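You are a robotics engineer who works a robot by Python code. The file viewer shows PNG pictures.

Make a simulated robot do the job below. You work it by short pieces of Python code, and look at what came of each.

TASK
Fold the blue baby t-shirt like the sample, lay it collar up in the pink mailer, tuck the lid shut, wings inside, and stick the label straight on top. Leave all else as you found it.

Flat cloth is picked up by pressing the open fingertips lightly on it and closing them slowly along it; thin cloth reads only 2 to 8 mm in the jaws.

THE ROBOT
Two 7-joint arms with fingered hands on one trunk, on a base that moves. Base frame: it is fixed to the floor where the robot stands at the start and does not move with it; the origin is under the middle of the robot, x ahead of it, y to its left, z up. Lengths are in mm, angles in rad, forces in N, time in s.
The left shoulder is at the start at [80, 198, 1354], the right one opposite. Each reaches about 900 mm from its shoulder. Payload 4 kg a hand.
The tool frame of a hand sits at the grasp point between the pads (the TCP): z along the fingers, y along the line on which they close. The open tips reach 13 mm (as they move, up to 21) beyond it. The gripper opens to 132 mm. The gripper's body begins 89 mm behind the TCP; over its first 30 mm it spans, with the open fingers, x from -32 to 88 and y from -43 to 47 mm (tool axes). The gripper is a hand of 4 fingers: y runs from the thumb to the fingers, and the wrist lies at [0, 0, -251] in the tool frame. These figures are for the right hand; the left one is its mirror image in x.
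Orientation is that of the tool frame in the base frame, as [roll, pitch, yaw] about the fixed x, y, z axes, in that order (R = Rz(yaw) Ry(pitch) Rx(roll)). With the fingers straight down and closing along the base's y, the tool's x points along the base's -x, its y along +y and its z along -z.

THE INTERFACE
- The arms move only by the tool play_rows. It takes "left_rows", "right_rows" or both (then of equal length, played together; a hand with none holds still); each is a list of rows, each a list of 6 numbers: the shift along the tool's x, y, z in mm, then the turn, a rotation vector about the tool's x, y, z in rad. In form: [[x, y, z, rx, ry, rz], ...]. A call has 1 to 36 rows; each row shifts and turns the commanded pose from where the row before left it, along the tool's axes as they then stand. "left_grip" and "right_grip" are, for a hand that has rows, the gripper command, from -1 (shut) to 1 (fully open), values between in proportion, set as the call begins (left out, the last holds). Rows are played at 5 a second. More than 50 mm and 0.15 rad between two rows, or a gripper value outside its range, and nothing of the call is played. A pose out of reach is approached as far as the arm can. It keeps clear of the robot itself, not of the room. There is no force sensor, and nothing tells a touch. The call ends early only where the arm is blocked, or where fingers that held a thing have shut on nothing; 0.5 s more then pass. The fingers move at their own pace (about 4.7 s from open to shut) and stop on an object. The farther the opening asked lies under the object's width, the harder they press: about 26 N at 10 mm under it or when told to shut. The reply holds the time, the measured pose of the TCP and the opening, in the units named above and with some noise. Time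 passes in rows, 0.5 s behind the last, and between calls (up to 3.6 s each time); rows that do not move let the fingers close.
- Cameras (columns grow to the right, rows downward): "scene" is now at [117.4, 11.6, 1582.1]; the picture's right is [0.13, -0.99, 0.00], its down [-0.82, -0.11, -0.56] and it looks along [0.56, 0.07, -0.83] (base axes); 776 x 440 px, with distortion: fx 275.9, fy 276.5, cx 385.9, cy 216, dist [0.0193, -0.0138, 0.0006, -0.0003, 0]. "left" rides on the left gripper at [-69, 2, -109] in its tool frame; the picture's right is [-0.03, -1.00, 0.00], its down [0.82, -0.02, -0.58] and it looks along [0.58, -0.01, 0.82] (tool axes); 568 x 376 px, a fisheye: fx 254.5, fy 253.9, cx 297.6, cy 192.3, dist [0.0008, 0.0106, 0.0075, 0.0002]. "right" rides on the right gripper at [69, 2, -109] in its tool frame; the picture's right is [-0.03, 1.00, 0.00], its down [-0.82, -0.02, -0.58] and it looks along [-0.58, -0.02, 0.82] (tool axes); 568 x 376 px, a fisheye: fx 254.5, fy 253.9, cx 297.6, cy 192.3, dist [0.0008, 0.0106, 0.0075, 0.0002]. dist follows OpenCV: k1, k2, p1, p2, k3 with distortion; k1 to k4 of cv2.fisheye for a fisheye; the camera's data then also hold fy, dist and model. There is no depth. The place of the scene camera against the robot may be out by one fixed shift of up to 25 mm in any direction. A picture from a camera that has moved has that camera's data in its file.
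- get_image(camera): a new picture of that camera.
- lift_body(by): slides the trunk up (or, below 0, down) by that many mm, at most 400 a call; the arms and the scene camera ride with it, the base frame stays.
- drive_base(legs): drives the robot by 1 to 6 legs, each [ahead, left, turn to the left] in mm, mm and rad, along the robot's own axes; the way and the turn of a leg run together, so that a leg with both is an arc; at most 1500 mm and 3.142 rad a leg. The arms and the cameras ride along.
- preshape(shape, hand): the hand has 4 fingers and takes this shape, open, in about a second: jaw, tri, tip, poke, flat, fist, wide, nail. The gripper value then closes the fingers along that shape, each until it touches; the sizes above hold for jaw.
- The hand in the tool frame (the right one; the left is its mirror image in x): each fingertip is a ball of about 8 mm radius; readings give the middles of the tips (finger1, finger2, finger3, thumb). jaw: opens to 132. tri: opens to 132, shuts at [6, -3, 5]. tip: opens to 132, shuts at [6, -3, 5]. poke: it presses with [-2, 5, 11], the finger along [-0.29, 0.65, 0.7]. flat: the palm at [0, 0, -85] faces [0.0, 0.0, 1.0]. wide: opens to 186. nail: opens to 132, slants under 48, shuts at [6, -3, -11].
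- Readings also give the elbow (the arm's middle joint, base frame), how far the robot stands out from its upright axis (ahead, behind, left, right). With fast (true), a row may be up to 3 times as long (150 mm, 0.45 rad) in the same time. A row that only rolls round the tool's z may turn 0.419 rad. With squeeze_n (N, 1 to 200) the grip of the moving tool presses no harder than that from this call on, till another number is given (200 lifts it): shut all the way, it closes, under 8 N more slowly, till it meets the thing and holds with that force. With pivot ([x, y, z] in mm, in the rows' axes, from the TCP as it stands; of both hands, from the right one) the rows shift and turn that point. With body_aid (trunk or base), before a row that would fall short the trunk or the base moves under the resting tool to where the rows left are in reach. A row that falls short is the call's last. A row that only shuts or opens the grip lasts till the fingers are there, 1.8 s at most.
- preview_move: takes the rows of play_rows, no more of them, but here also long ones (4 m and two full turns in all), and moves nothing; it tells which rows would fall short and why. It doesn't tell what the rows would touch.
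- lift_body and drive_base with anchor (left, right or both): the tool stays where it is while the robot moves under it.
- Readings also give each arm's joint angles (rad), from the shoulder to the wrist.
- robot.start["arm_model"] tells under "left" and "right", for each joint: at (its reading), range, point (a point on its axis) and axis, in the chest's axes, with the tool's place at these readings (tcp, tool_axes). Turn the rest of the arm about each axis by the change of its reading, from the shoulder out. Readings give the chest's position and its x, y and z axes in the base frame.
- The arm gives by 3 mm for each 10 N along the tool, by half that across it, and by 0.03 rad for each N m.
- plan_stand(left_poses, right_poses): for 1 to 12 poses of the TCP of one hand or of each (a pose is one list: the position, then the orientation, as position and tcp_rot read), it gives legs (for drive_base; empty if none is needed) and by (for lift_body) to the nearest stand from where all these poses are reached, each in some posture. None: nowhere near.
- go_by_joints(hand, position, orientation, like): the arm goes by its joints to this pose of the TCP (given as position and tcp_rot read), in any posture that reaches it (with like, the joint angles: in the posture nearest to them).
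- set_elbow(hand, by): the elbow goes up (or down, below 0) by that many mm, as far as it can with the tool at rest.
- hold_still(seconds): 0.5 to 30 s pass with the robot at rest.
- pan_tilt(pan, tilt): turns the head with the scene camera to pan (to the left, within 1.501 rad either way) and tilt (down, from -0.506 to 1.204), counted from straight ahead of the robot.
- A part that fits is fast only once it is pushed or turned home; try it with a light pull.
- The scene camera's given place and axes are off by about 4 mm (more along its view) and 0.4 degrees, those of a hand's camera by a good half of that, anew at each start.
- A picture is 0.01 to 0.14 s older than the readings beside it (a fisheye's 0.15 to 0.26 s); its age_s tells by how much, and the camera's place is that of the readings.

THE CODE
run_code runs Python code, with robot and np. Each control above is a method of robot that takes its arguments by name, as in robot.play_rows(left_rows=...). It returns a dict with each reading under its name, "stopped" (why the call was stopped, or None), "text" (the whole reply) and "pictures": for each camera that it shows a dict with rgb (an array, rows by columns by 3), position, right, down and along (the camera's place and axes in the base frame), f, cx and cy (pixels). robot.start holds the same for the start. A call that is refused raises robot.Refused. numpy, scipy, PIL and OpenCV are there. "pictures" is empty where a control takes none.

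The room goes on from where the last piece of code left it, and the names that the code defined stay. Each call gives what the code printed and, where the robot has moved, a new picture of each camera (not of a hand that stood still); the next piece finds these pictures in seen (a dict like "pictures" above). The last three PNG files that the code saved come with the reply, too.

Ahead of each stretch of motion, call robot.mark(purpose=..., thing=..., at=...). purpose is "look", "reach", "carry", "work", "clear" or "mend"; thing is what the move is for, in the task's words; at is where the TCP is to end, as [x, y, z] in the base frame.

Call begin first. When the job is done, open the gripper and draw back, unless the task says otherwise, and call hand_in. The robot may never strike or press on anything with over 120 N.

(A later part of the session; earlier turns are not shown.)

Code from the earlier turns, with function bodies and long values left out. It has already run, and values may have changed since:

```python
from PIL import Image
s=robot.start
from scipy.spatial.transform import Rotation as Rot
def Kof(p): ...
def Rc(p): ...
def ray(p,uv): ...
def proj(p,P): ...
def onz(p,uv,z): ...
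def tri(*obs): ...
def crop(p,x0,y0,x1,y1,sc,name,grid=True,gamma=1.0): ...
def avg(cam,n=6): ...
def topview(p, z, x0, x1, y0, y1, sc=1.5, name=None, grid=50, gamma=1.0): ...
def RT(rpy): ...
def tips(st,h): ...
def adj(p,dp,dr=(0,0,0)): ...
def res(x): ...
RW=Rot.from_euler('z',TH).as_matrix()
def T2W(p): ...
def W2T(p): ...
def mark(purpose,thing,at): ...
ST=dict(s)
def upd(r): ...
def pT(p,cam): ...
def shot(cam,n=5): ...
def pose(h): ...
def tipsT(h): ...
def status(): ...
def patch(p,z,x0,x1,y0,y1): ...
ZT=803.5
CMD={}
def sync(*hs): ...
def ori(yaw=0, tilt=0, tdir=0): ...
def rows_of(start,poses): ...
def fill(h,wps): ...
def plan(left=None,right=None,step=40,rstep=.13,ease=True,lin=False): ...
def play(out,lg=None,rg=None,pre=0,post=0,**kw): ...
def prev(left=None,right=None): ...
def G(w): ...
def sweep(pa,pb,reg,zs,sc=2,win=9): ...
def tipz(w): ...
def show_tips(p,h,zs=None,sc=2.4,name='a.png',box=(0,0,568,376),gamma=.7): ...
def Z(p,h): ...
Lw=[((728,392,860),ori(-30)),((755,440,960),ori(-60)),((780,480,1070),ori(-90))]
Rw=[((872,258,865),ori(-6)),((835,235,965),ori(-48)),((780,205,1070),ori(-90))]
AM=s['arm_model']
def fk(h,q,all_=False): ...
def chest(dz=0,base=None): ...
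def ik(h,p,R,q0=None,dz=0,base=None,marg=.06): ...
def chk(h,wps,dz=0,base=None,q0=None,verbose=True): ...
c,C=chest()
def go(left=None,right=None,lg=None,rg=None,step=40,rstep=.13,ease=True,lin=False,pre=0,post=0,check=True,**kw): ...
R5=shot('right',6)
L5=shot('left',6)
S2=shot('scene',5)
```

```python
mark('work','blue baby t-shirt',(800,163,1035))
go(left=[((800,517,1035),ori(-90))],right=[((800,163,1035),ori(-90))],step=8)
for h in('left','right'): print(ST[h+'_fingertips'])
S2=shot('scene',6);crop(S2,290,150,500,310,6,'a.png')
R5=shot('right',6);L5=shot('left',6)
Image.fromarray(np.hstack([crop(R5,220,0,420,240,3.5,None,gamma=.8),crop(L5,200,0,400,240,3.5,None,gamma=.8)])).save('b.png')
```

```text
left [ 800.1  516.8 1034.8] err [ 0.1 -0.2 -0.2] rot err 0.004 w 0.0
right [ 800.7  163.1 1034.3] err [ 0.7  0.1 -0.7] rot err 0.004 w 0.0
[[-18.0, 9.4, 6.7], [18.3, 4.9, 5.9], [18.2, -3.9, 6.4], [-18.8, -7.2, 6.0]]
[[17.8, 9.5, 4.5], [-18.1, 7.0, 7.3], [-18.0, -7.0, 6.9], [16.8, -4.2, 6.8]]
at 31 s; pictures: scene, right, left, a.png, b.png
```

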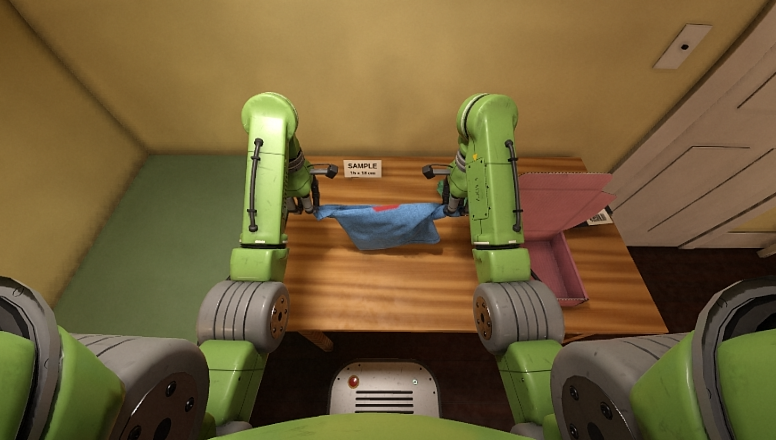

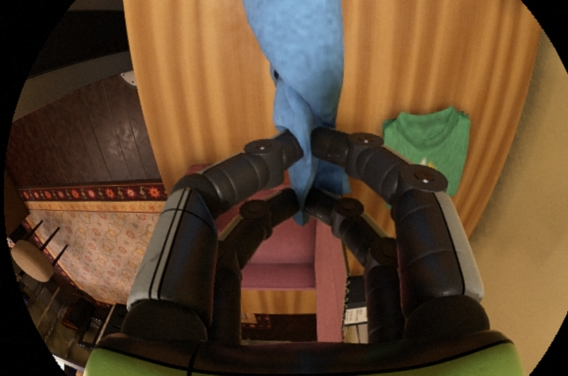

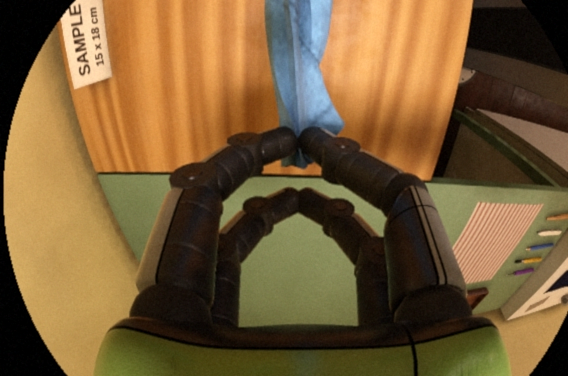

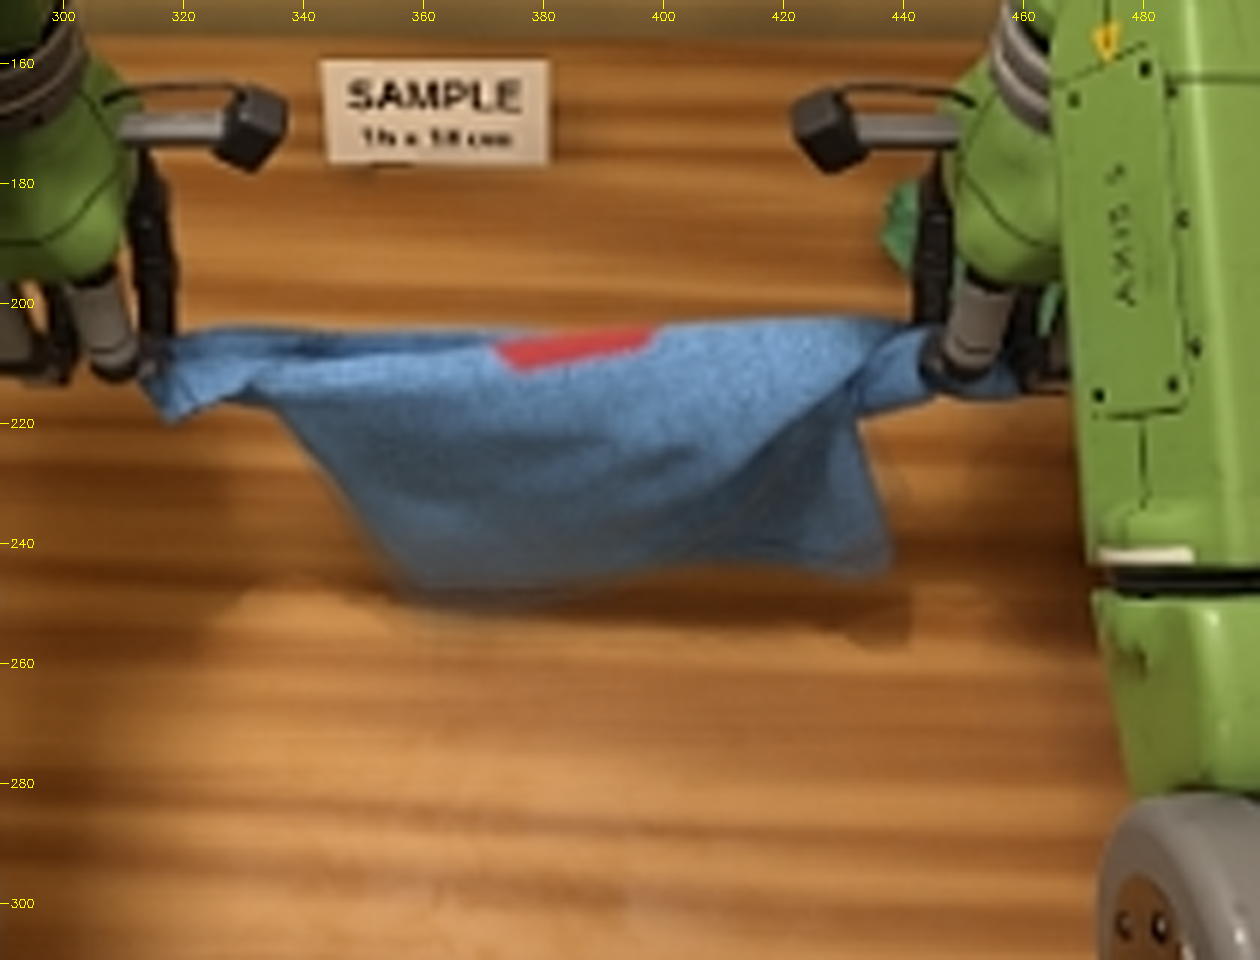

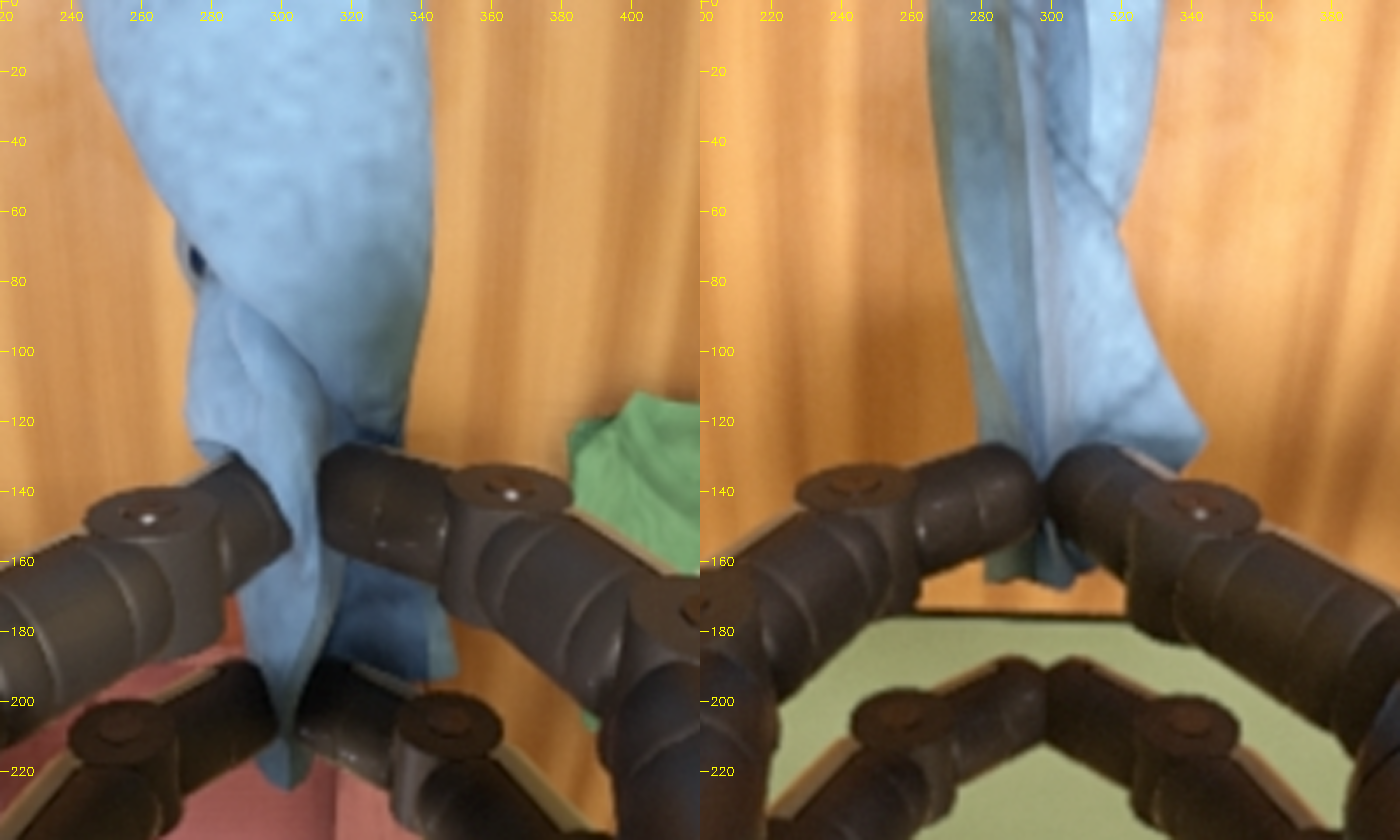

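```python
def both(u,z,half,vc=362,t=0): return ((u,vc+half,z),ori(-90,t,0)),((u,vc-half,z),ori(-90,t,0))
W=[both(900,1040,177,355,8),both(985,1025,177,t=14),both(950,985,177,t=12),both(850,905,177,t=6),both(745,832,177),both(735,ZT+13+8,177)]
Lw=[w[0] for w in W];Rw=[w[1] for w in W]
mark('work','blue baby t-shirt',Rw[1][0])
go(left=Lw[:2],right=Rw[:2],step=22)
S2=shot('scene',1)
mark('work','blue baby t-shirt',Rw[-1][0])
go(left=Lw[2:],right=Rw[2:],step=22)
S3=shot('scene',6);crop(S3,280,170,510,330,5.5,'a.png');crop(S2,280,130,510,290,5,'b.png')
```

```text
left [ 984.8  539.3 1024.8] err [-0.2  0.3 -0.2] rot err 0.005 w 0.0
right [ 984.7  185.5 1024.2] err [-0.3  0.5 -0.8] rot err 0.004 w 0.0
left [735.  539.5 824.1] err [ 0.   0.5 -0.4] rot err 0.004 w 0.0
right [734.9 184.2 824.6] err [-0.1 -0.8  0.1] rot err 0.003 w 0.0
at 37 s; pictures: scene, right, left, a.png, b.png
```

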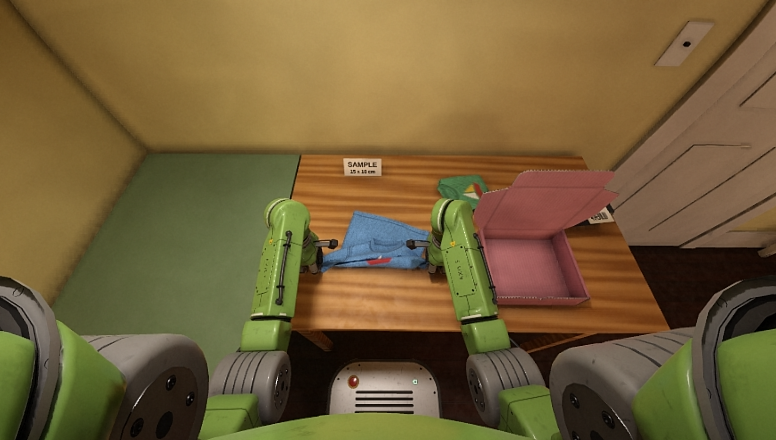

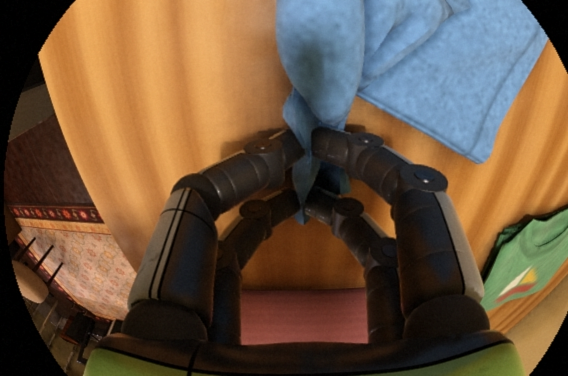

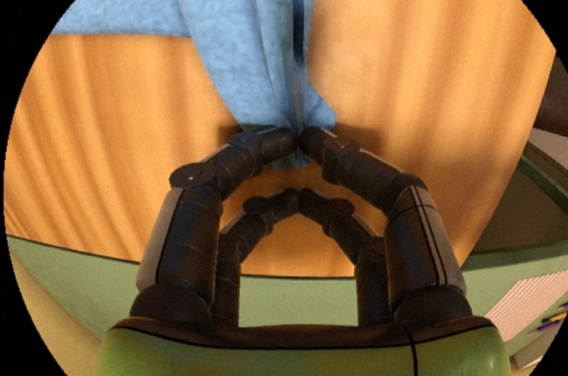

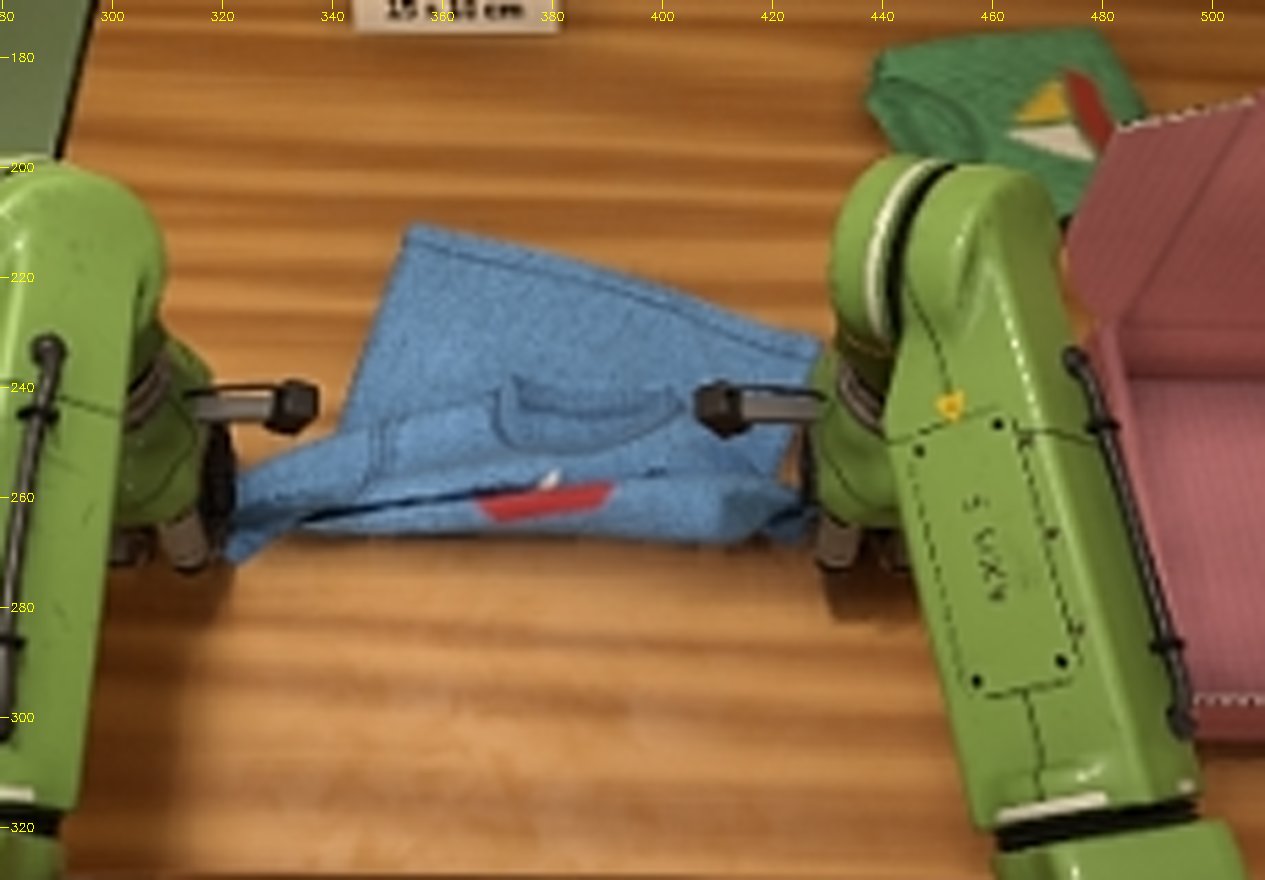

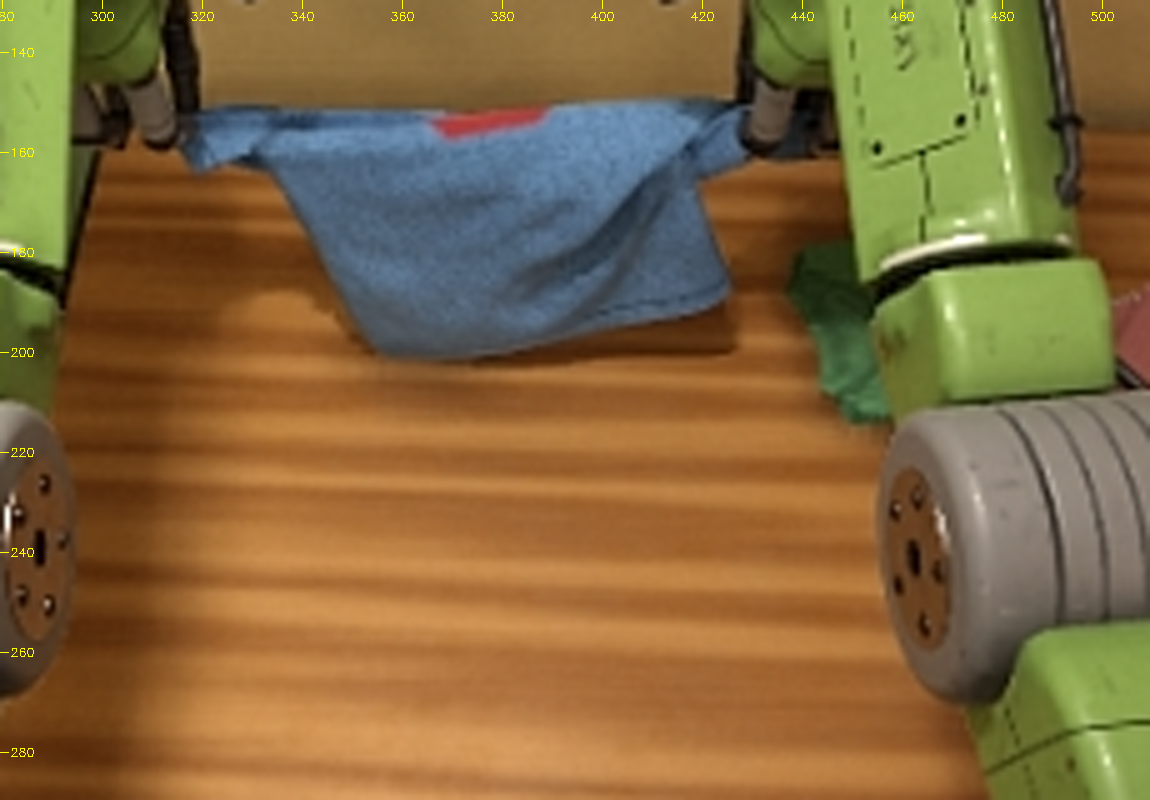

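```python
R6=shot('right',6);L6=shot('left',6)
a=topview(S3,ZT+4,680,980,150,580,2.4,None,grid=20); b=topview(R6,ZT+4,680,980,150,580,2.4,None,grid=20)
Image.fromarray(np.vstack([a,b])).save('a.png')
```

```text
at 37 s; pictures: a.png
```

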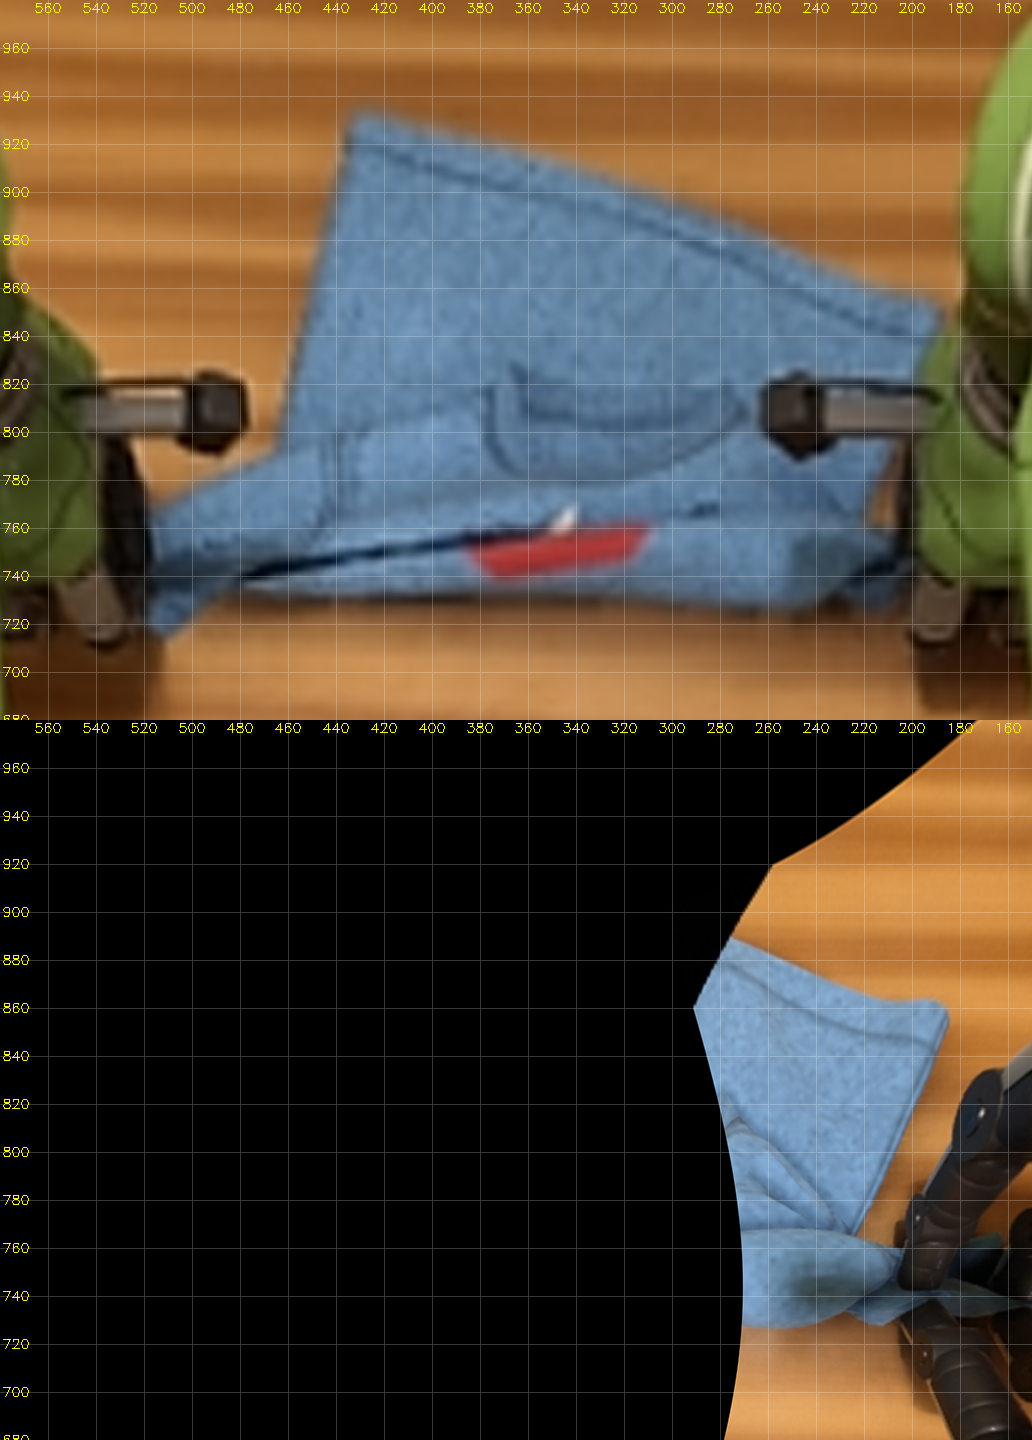

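```python
def ori2(yaw,fwd,inw,h):  # lean fingers forward and inward
    sg=-1 if h=='left' else 1
    return Rot.from_euler('y',-fwd,degrees=True).as_matrix()@Rot.from_euler('x',sg*inw,degrees=True).as_matrix()@ori(yaw)
print(ori2(-90,30,20,'left')[:,2],ST['trunk travel left (down, up)'])
for z in(1130,1170,1200):
  for fwd,inw in((0,0),(20,0),(40,0),(60,0),(0,30),(20,30),(0,50),(20,50),(40,30),(0,70)):
    res_=None
    for u in range(860,540,-20):
        ok1,_=chk('left',[((u,445,z),ori2(-90,fwd,inw,'left'))],dz=70,verbose=False)
        ok2,_=chk('right',[((u,240,z),ori2(-90,fwd,inw,'right'))],dz=70,verbose=False)
        if ok1 and ok2: res_=u
        elif res_: break
    print(z,fwd,inw,res_)
```

```text
[ 0.5 -0.3 -0.8] [-764.0, 76.0]
1130 0 0 840
1130 20 0 600
1130 40 0 640
1130 60 0 None
1130 0 30 780
1130 20 30 580
1130 0 50 None
1130 20 50 None
1130 40 30 None
1130 0 70 None
1170 0 0 860
1170 20 0 700
1170 40 0 620
1170 60 0 800
1170 0 30 840
1170 20 30 640
1170 0 50 None
1170 20 50 None
1170 40 30 760
1170 0 70 None
1200 0 0 None
1200 20 0 820
1200 40 0 620
1200 60 0 740
1200 0 30 860
1200 20 30 700
1200 0 50 None
1200 20 50 None
1200 40 30 680
1200 0 70 None
at 37 s; pictures: none, as the robot has not moved
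```

```python
for z in(1130,1160,1190):
  o_=[]
  for fwd in(30,35,40,45,50,55):
    res_=None
    for u in range(800,540,-20):
        ok1,_=chk('left',[((u,455,z),ori2(-90,fwd,0,'left'))],verbose=False)
        ok2,_=chk('right',[((u,250,z),ori2(-90,fwd,0,'right'))],verbose=False)
        if ok1 and ok2: res_=u
        elif res_: break
    o_.append((fwd,res_))
  print(z,o_)
cL=np.array([932,431,0.]);cR=np.array([852,187,0.])
e=(cL-cR)/np.linalg.norm(cL-cR); d=np.array([e[1],-e[0],0]); yw=-90+np.degrees(np.arctan2(d[1],d[0])); print(d,yw)
gL=cL-e*28-d*30; gR=cR+e*28-d*30
print(gL,gR)
mark('clear','blue baby t-shirt',Z(CMD['right'][0],50))
go(left=[CMD['left'][0]],right=[CMD['right'][0]],lg=G(36),rg=G(36),post=4)
mark('reach','hem corners of the blue baby t-shirt',Z(gR,35))
go(left=[((738,548,875),ori(-90)),((830,480,900),ori(-99)),(Z(gL,35),ori(yw))],right=[((738,176,875),ori(-90)),((785,195,890),ori(-99)),(Z(gR,35),ori(yw))],step=28)
R7=shot('right',4);L7=shot('left',4)
show_tips(R7,'right',box=(100,0,500,260),sc=3);show_tips(L7,'left',name='b.png',box=(100,0,500,260),sc=3)
```

```text
1130 [(30, 640), (35, 620), (40, 620), (45, 640), (50, 660), (55, 680)]
1160 [(30, 760), (35, 700), (40, 640), (45, 640), (50, 660), (55, 680)]
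1190 [(30, None), (35, 760), (40, 660), (45, 640), (50, 640), (55, 660)]
[ 1.  -0.3  0. ] -108.15270588665115
[894.8 413.7   0. ] [832.2 223.    0. ]
left [734.9 539.5 824.1] err [-0.1  0.5 -0.4] rot err 0.002 w 37.3
right [735.1 184.2 824.2] err [ 0.1 -0.8 -0.3] rot err 0.005 w 37.5
left [895.3 413.7 851.4] err [ 0.5  0.  -0.1] rot err 0.007 w 37.3
right [832.  222.3 850.7] err [-0.3 -0.6 -0.8] rot err 0.006 w 37.5
at 42 s; pictures: scene, right, left, a.png, b.png
```

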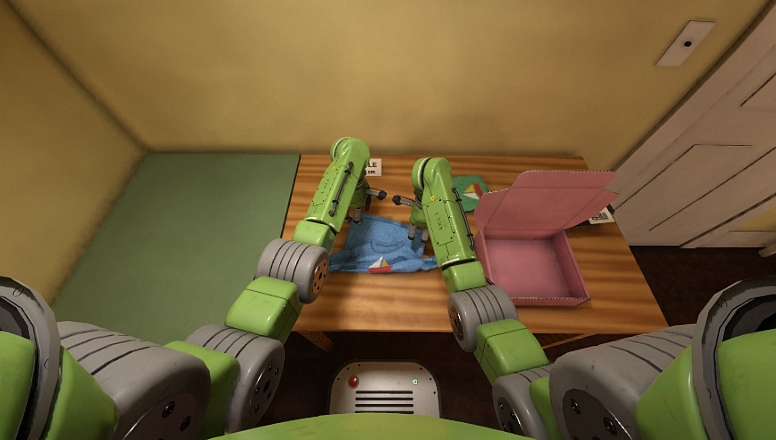

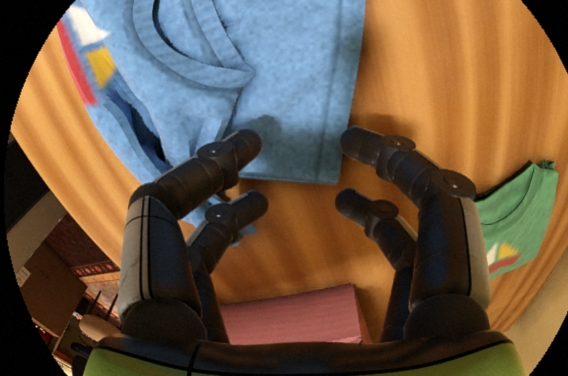

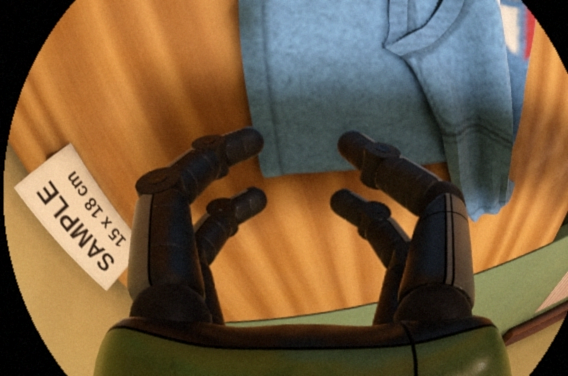

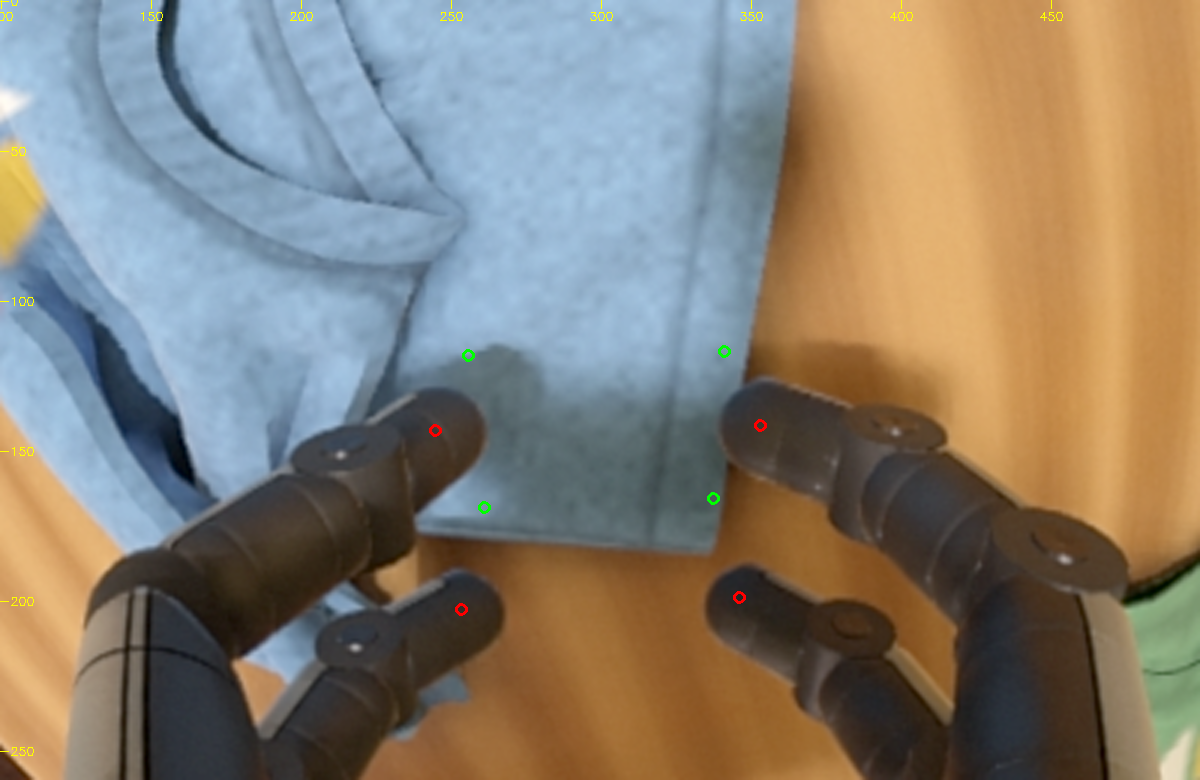

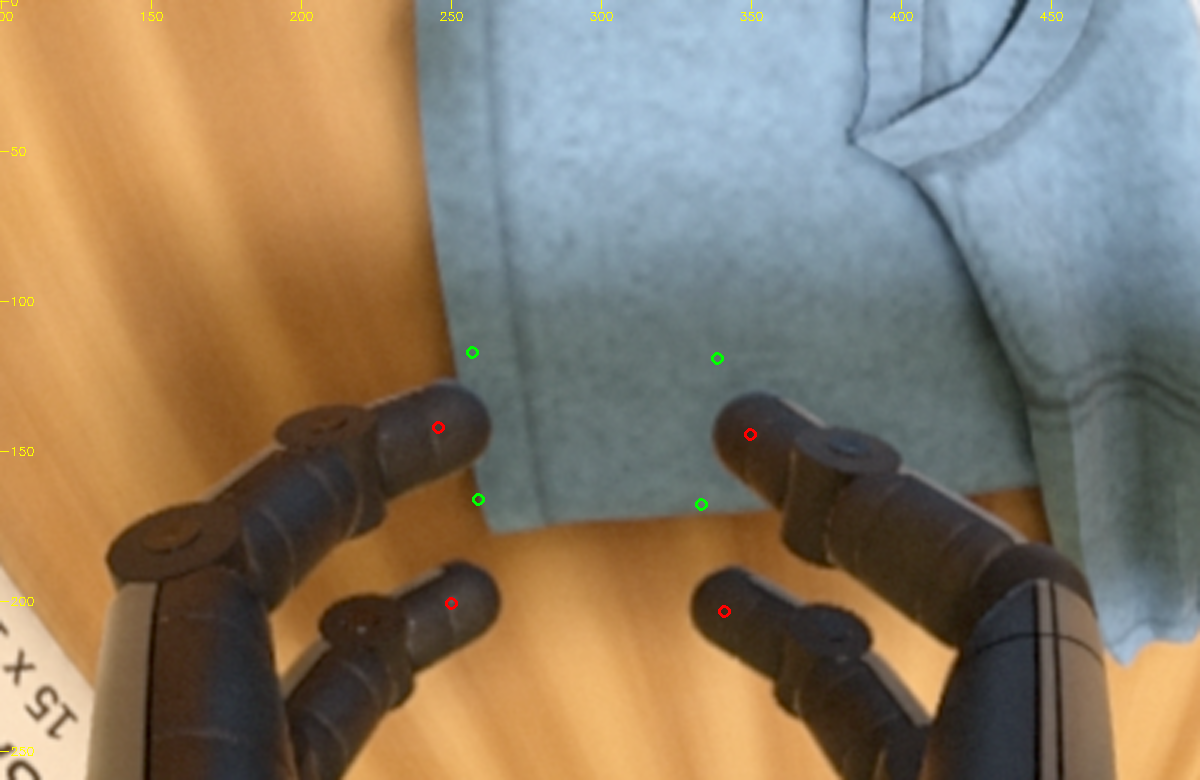

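```python
gL2=gL-e*2-d*3; gR2=gR-d*1
def pinch(pl=None,pr=None,Rl=None,Rr=None,h0=0,press=1.5,step=10):
    W={h:(p,R if R is not None else CMD[h][1]) for h,p,R in(('left',pl,Rl),('right',pr,Rr)) if p is not None}
    go(**{h:[(Z(p,h0+8),R),(Z(p,h0),R)] for h,(p,R) in W.items()},step=step)
    hz={h:h0 for h in W}
    for it in range(3):
        er={h:pose(h)[0][2]-CMD[h][0][2] for h in W}
        if all(v>.8 for v in er.values()) or min(hz.values())<-3.5: break
        for h in W:
            if er[h]<=.8: hz[h]-=2
        go(**{h:[(Z(p,hz[h]),R)] for h,(p,R) in W.items()},ease=False,check=False)
    print('heights',hz)
    return hz
def shut(*hs,post=7,dz=None,**kw):
    a={h:[CMD[h][0]+[0,0,(dz or {}).get(h,0)]] for h in hs}
    go(**a,lg=-1 if 'left' in hs else None,rg=-1 if 'right' in hs else None,post=post,ease=False,check=False,**kw)
    for h in hs:
        t=np.array(ST[h+'_fingertips']); print(h,'gaps',round(t[0,1]-t[3,1],1),round(t[1,1]-t[2,1],1),t.tolist())
def handpics(box=(130,40,470,260),sc=3,gamma=.7,name='a.png',hs=('left','right')):
    ps=[shot(h,4) for h in hs]
    Image.fromarray(np.vstack([crop(p,*box,sc,None,gamma=gamma) for p in ps])).save(name); return ps
mark('reach','hem corners of the blue baby t-shirt',Z(gR2,0))
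pinch(gL2,gR2,h0=-.5)
shut('left','right')
handpics()
```

```text
left [891.7 412.7 816.2] err [ 0.4 -0.1  0.2] rot err 0.006 w 37.3
right [831.2 222.2 816. ] err [-0.1 -1.   0. ] rot err 0.005 w 37.5
left [891.8 412.6 815.2] err [ 0.5 -0.2  1.2] rot err 0.009 w 37.3
right [831.4 222.3 815.6] err [ 0.1 -1.   1.6] rot err 0.006 w 37.5
heights {'left': -2.5, 'right': -2.5}
left [892.5 412.3 816.6] err [ 1.2 -0.5  2.6] rot err 0.008 w 0.0
right [831.9 222.5 816.6] err [ 0.7 -0.7  2.6] rot err 0.008 w 0.0
left gaps 14.8 15.4 [[-18.4, 8.9, 5.4], [17.4, 8.2, 6.0], [17.9, -7.2, 6.5], [-18.8, -5.9, 5.8]]
right gaps 15.6 16.3 [[17.8, 7.8, 4.6], [-17.2, 8.8, 5.5], [-18.4, -7.5, 5.9], [18.5, -7.8, 5.7]]
at 49 s; pictures: scene, right, left, a.png
```

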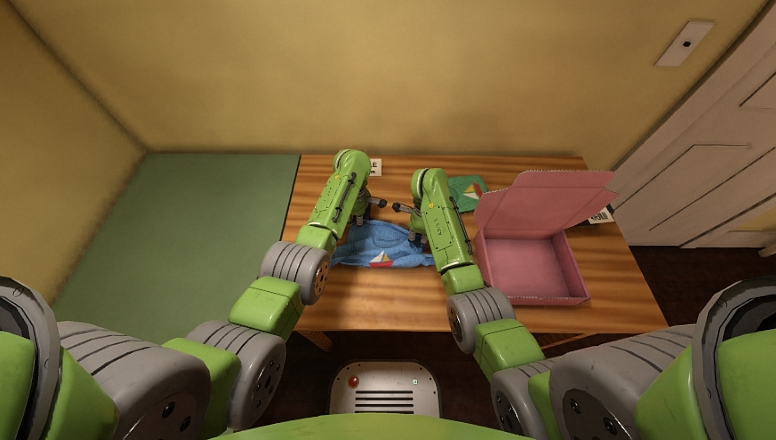

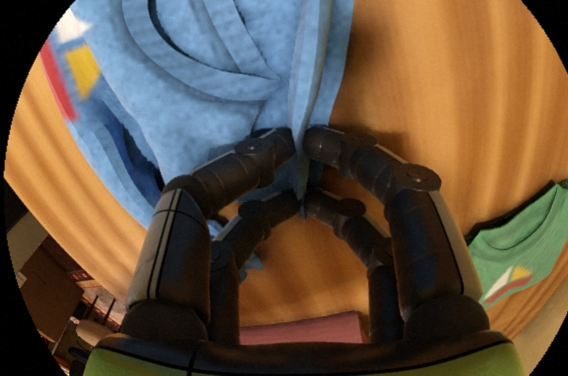

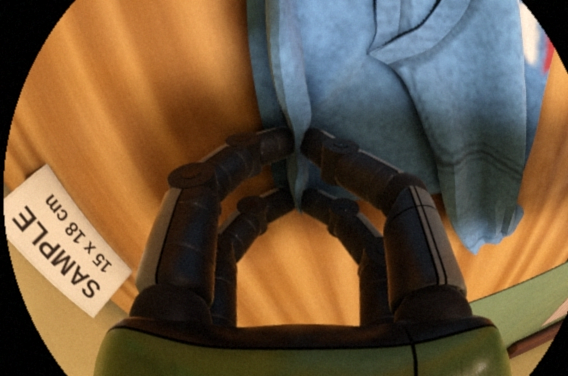

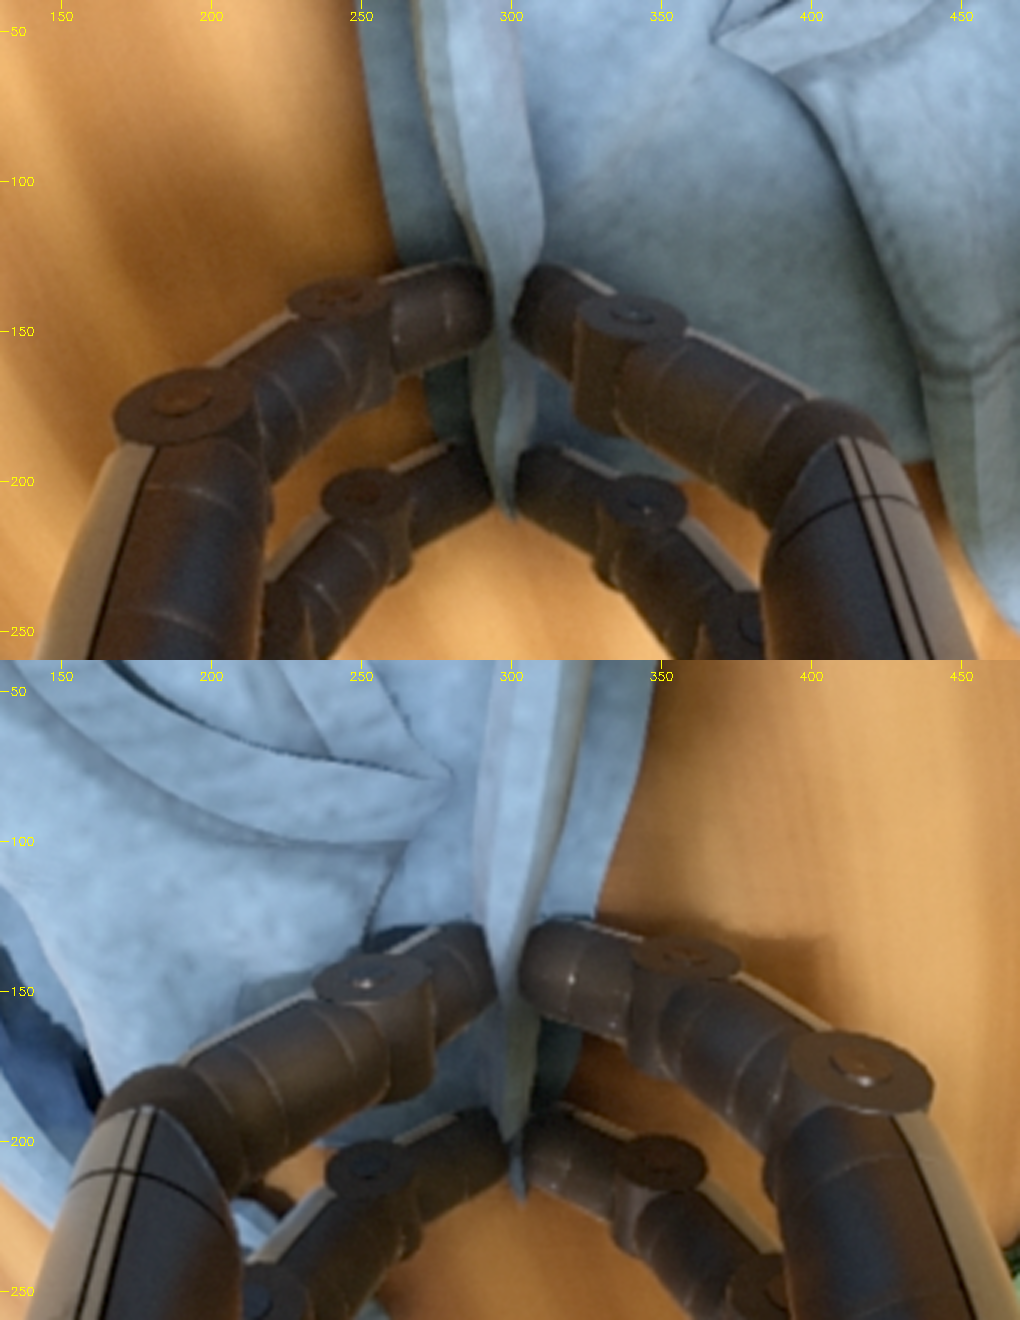

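```python
def pair(u,z,half,vc=345,t=0,rot=0):
    Rz=Rot.from_euler('z',rot,degrees=True).as_matrix(); o=Rz@[0,half,0]
    return (np.array([u,vc,z])+o,Rz@ori(-90,t,0)),(np.array([u,vc,z])-o,Rz@ori(-90,t,0))
W=[pair(855,880,99.5,320,2,-16),pair(790,1010,100,335,20,-7),pair(720,1120,100.5,345,35),pair(665,1185,101,345,44)]
Lw=[w[0] for w in W];Rw=[w[1] for w in W]
mark('work','blue baby t-shirt',Rw[-1][0])
go(left=Lw,right=Rw,step=28)
status()
for h in('left','right'): print(ST[h+'_fingertips'])
S2=shot('scene',2);crop(S2,260,150,510,380,4.5,'a.png')
```

```text
left [ 664.   446.5 1185. ] err [-1.   0.5 -0. ] rot err 0.005 w 0.0
right [ 665.   244.4 1185. ] err [-0.   0.4 -0. ] rot err 0.001 w 0.0
left [ 664.   446.5 1185. ] x [0.0, 1.0, 0.0] z [0.7, -0.0, -0.72] w 0.0 jaw q [-0.74, -1.07, 1.39, 2.3, 0.48, -2.54, 1.38]
right [ 665.   244.4 1185. ] x [-0.0, 1.0, 0.0] z [0.69, 0.0, -0.72] w 0.0 jaw q [-0.87, -1.01, 1.44, 2.19, 1.44, 2.62, 2.49]
base [315.7 329.4] 0.005 chest z 1347.4 t 52.6
[[-17.8, 10.2, 5.8], [17.5, 9.3, 7.2], [17.9, -7.2, 6.5], [-18.8, -5.9, 5.8]]
[[17.8, 7.8, 4.6], [-17.2, 8.8, 5.5], [-18.2, -6.9, 5.7], [18.4, -7.3, 5.1]]
at 53 s; pictures: scene, right, left, a.png
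```

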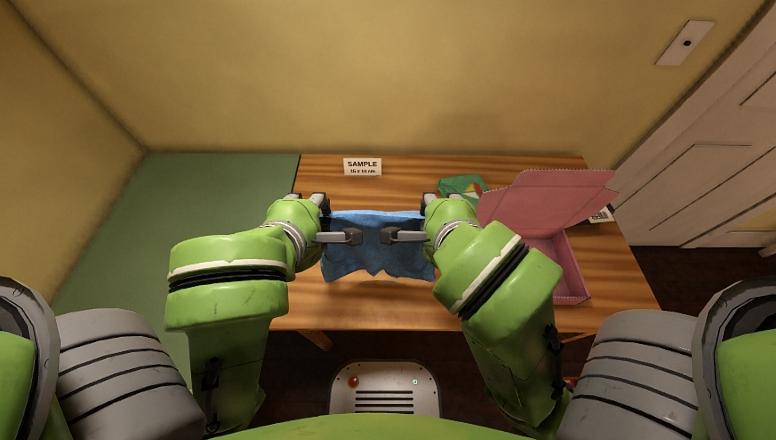

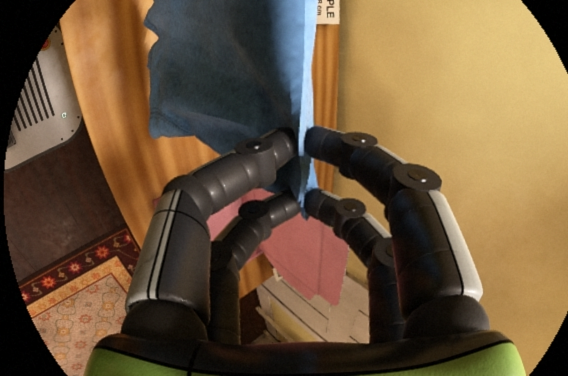

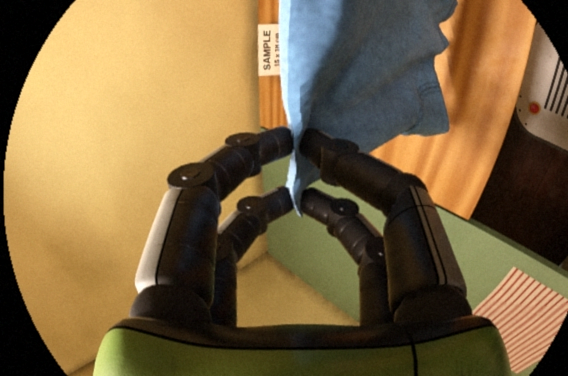

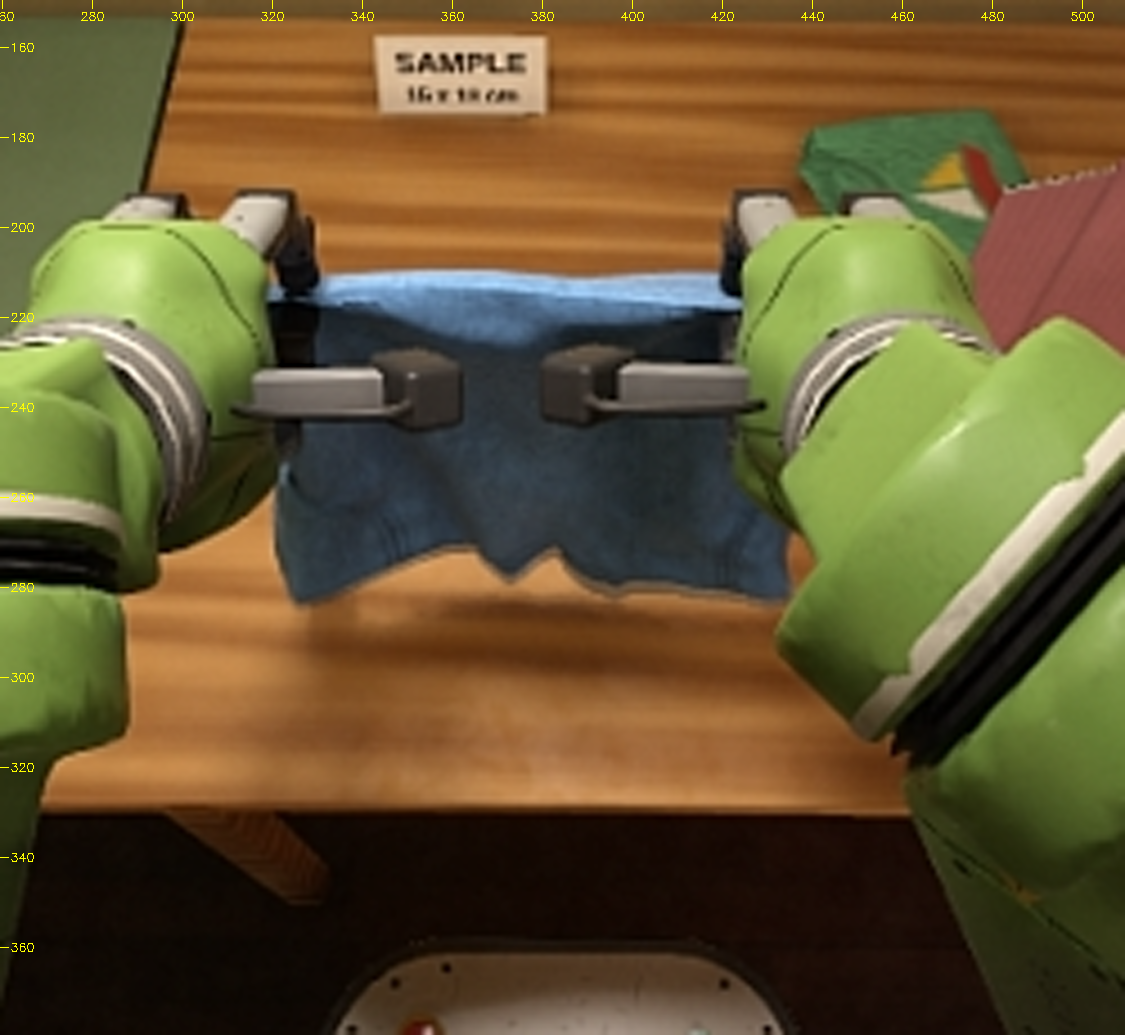

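```python
R7=shot('right',3);L7=shot('left',3);S2=shot('scene',3)
print(tri((S2,(327,283)),(L7,(448,131))));print(tri((S2,(434,282)),(R7,(150,135))))
print(tri((S2,(373,278)),(L7,(447,38))),tri((S2,(373,278)),(R7,(144,22))))
Image.fromarray(np.hstack([crop(L7,280,0,480,200,3.5,None,gamma=.5),crop(R7,120,0,320,200,3.5,None,gamma=.5)])).save('a.png')
for u,z,t in((640,1140,42),(630,1120,38),(625,1100,36),(640,1060,30),(700,1010,22),(930,820,0)):
    a,b=pair(u,z,101,345,t); chk('left',[a]);chk('right',[b])
```

```text
(array([641.5, 471.4, 921.5]), [1.0044805018742013, 1.7499711486874308])
(array([645.9, 206.4, 911.8]), [0.2861758119688673, 0.462472457672507])
(array([676.8, 355.9, 867.6]), [2.0607945453123775, 3.891949095240575]) (array([681.4, 363.2, 846.7]), [0.9132467917701496, 1.6653754772452531])
left [ 640.  446. 1140.] err 0 0.00 [-0.84, -1.08, 1.16, 2.42, 0.39, -2.45, 1.44]
right [ 640.  244. 1140.] err 0 0.00 [-0.97, -0.99, 1.19, 2.33, 1.44, 2.59, 2.62]
left [ 630.  446. 1120.] err 0 0.00 [-0.82, -1.09, 1.13, 2.42, 0.48, -2.49, 1.49]
right [ 630.  244. 1120.] err 0 0.00 [-0.95, -1.01, 1.17, 2.32, 1.47, 2.63, 2.62]
left [ 625.  446. 1100.] err 0 0.00 [-0.8, -1.09, 1.07, 2.42, 0.48, -2.45, 1.48]
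right [ 625.  244. 1100.] err 0 0.00 [-0.94, -0.98, 1.09, 2.35, 1.51, 2.63, 2.65]
left [ 640.  446. 1060.] err 0 0.00 [-0.62, -1.06, 1.09, 2.28, 0.58, -2.37, 1.35]
right [ 640.  244. 1060.] err 0 0.00 [-0.75, -0.87, 0.99, 2.28, 1.7, 2.6, 2.6]
left [ 700.  446. 1010.] err 0 0.00 [-0.38, -0.88, 1.19, 1.88, 0.72, -2.33, 1.18]
right [ 700.  244. 1010.] err 0 0.00 [-0.48, -0.65, 0.97, 1.99, 1.93, 2.56, 2.5]
left [930. 446. 820.] err 0 0.00 [-0.16, 0.5, 0.45, 0.54, 0.56, -1.8, 0.72]
right [930. 244. 820.] err 0 0.00 [-0.2, 0.6, 0.21, 0.73, 2.55, 1.86, 2.75]
at 54 s; pictures: a.png
```

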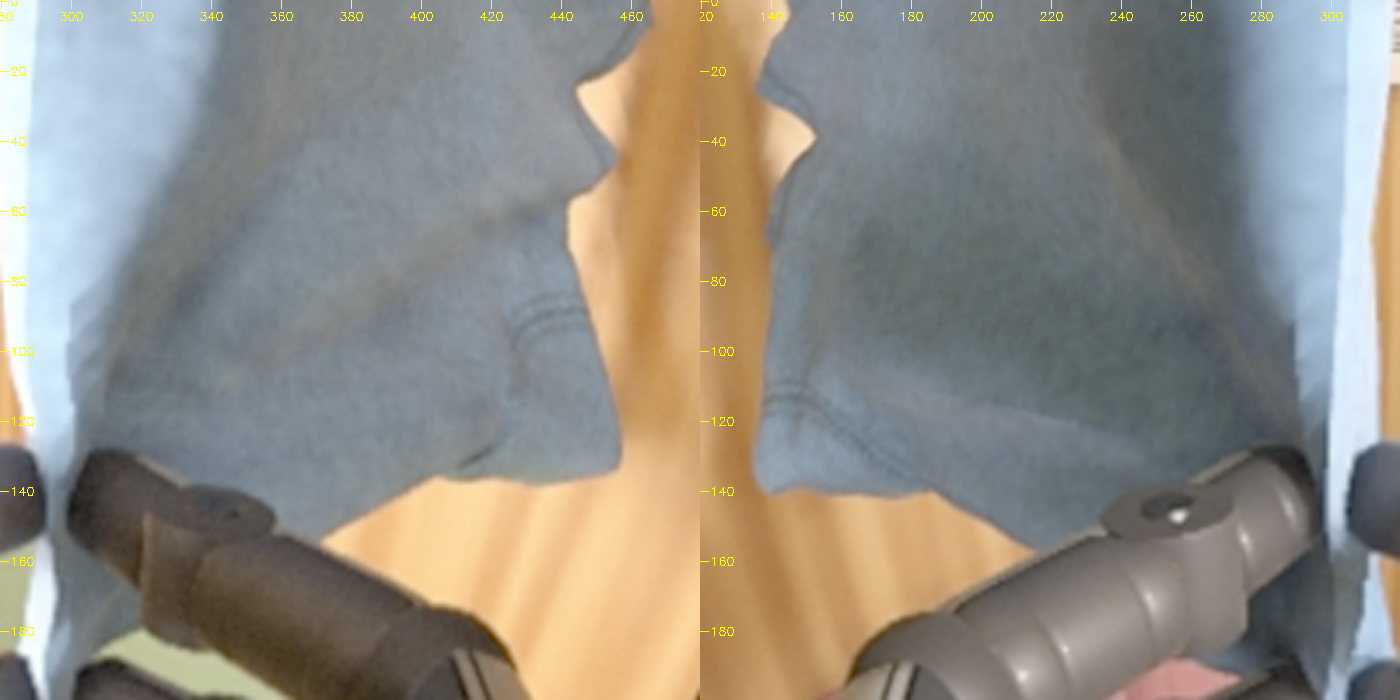

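```python
W=[pair(632,1138,101,345,41),pair(660,1092,101,345,35),pair(750,995,101,345,28),pair(850,900,101,345,24),pair(925,836,101,345,20),pair(928,824,101,345,10),pair(924,ZT+13+.5,101,345,0)]
Lw=[w[0] for w in W];Rw=[w[1] for w in W]
mark('work','blue baby t-shirt',Rw[-1][0])
go(left=Lw,right=Rw,step=26,rstep=.09)
S2=shot('scene',4);crop(S2,280,170,510,340,5,'a.png')
handpics(name='b.png')
```

```text
Traceback (most recent call last):
  File "code26", line 5, in <module>
    go(left=Lw,right=Rw,step=26,rstep=.09)
    ~~^^^^^^^^^^^^^^^^^^^^^^^^^^^^^^^^^^^^
  File "code16", line 48, in go
    if 'every row is in reach' not in t: raise RuntimeError('NOT PLAYED: '+t[:900])
                                         ^^^^^^^^^^^^^^^^^^^^^^^^^^^^^^^^^^^^^^^^^^
RuntimeError: NOT PLAYED: left hand would fall short: row 2 (row 2: the arm would meet the robot's body; short by 16.0 mm and 0.017 rad; another posture of the arm reaches the last pose; with body_aid the robot looks for a place from which the rows are in reach)
left fingertips at the last pose, as now bent (base frame): [[973.0, 330.0, 811.0], [976.0, 366.0, 810.0], [960.0, 367.0, 811.0], [957.0, 331.0, 811.0]]
right fingertips at the last pose, as now bent (base frame): [[954.0, 164.0, 811.0], [951.0, 128.0, 811.0], [936.0, 130.0, 811.0], [938.0, 167.0, 812.0]]
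at 54 s; pictures: scene
```

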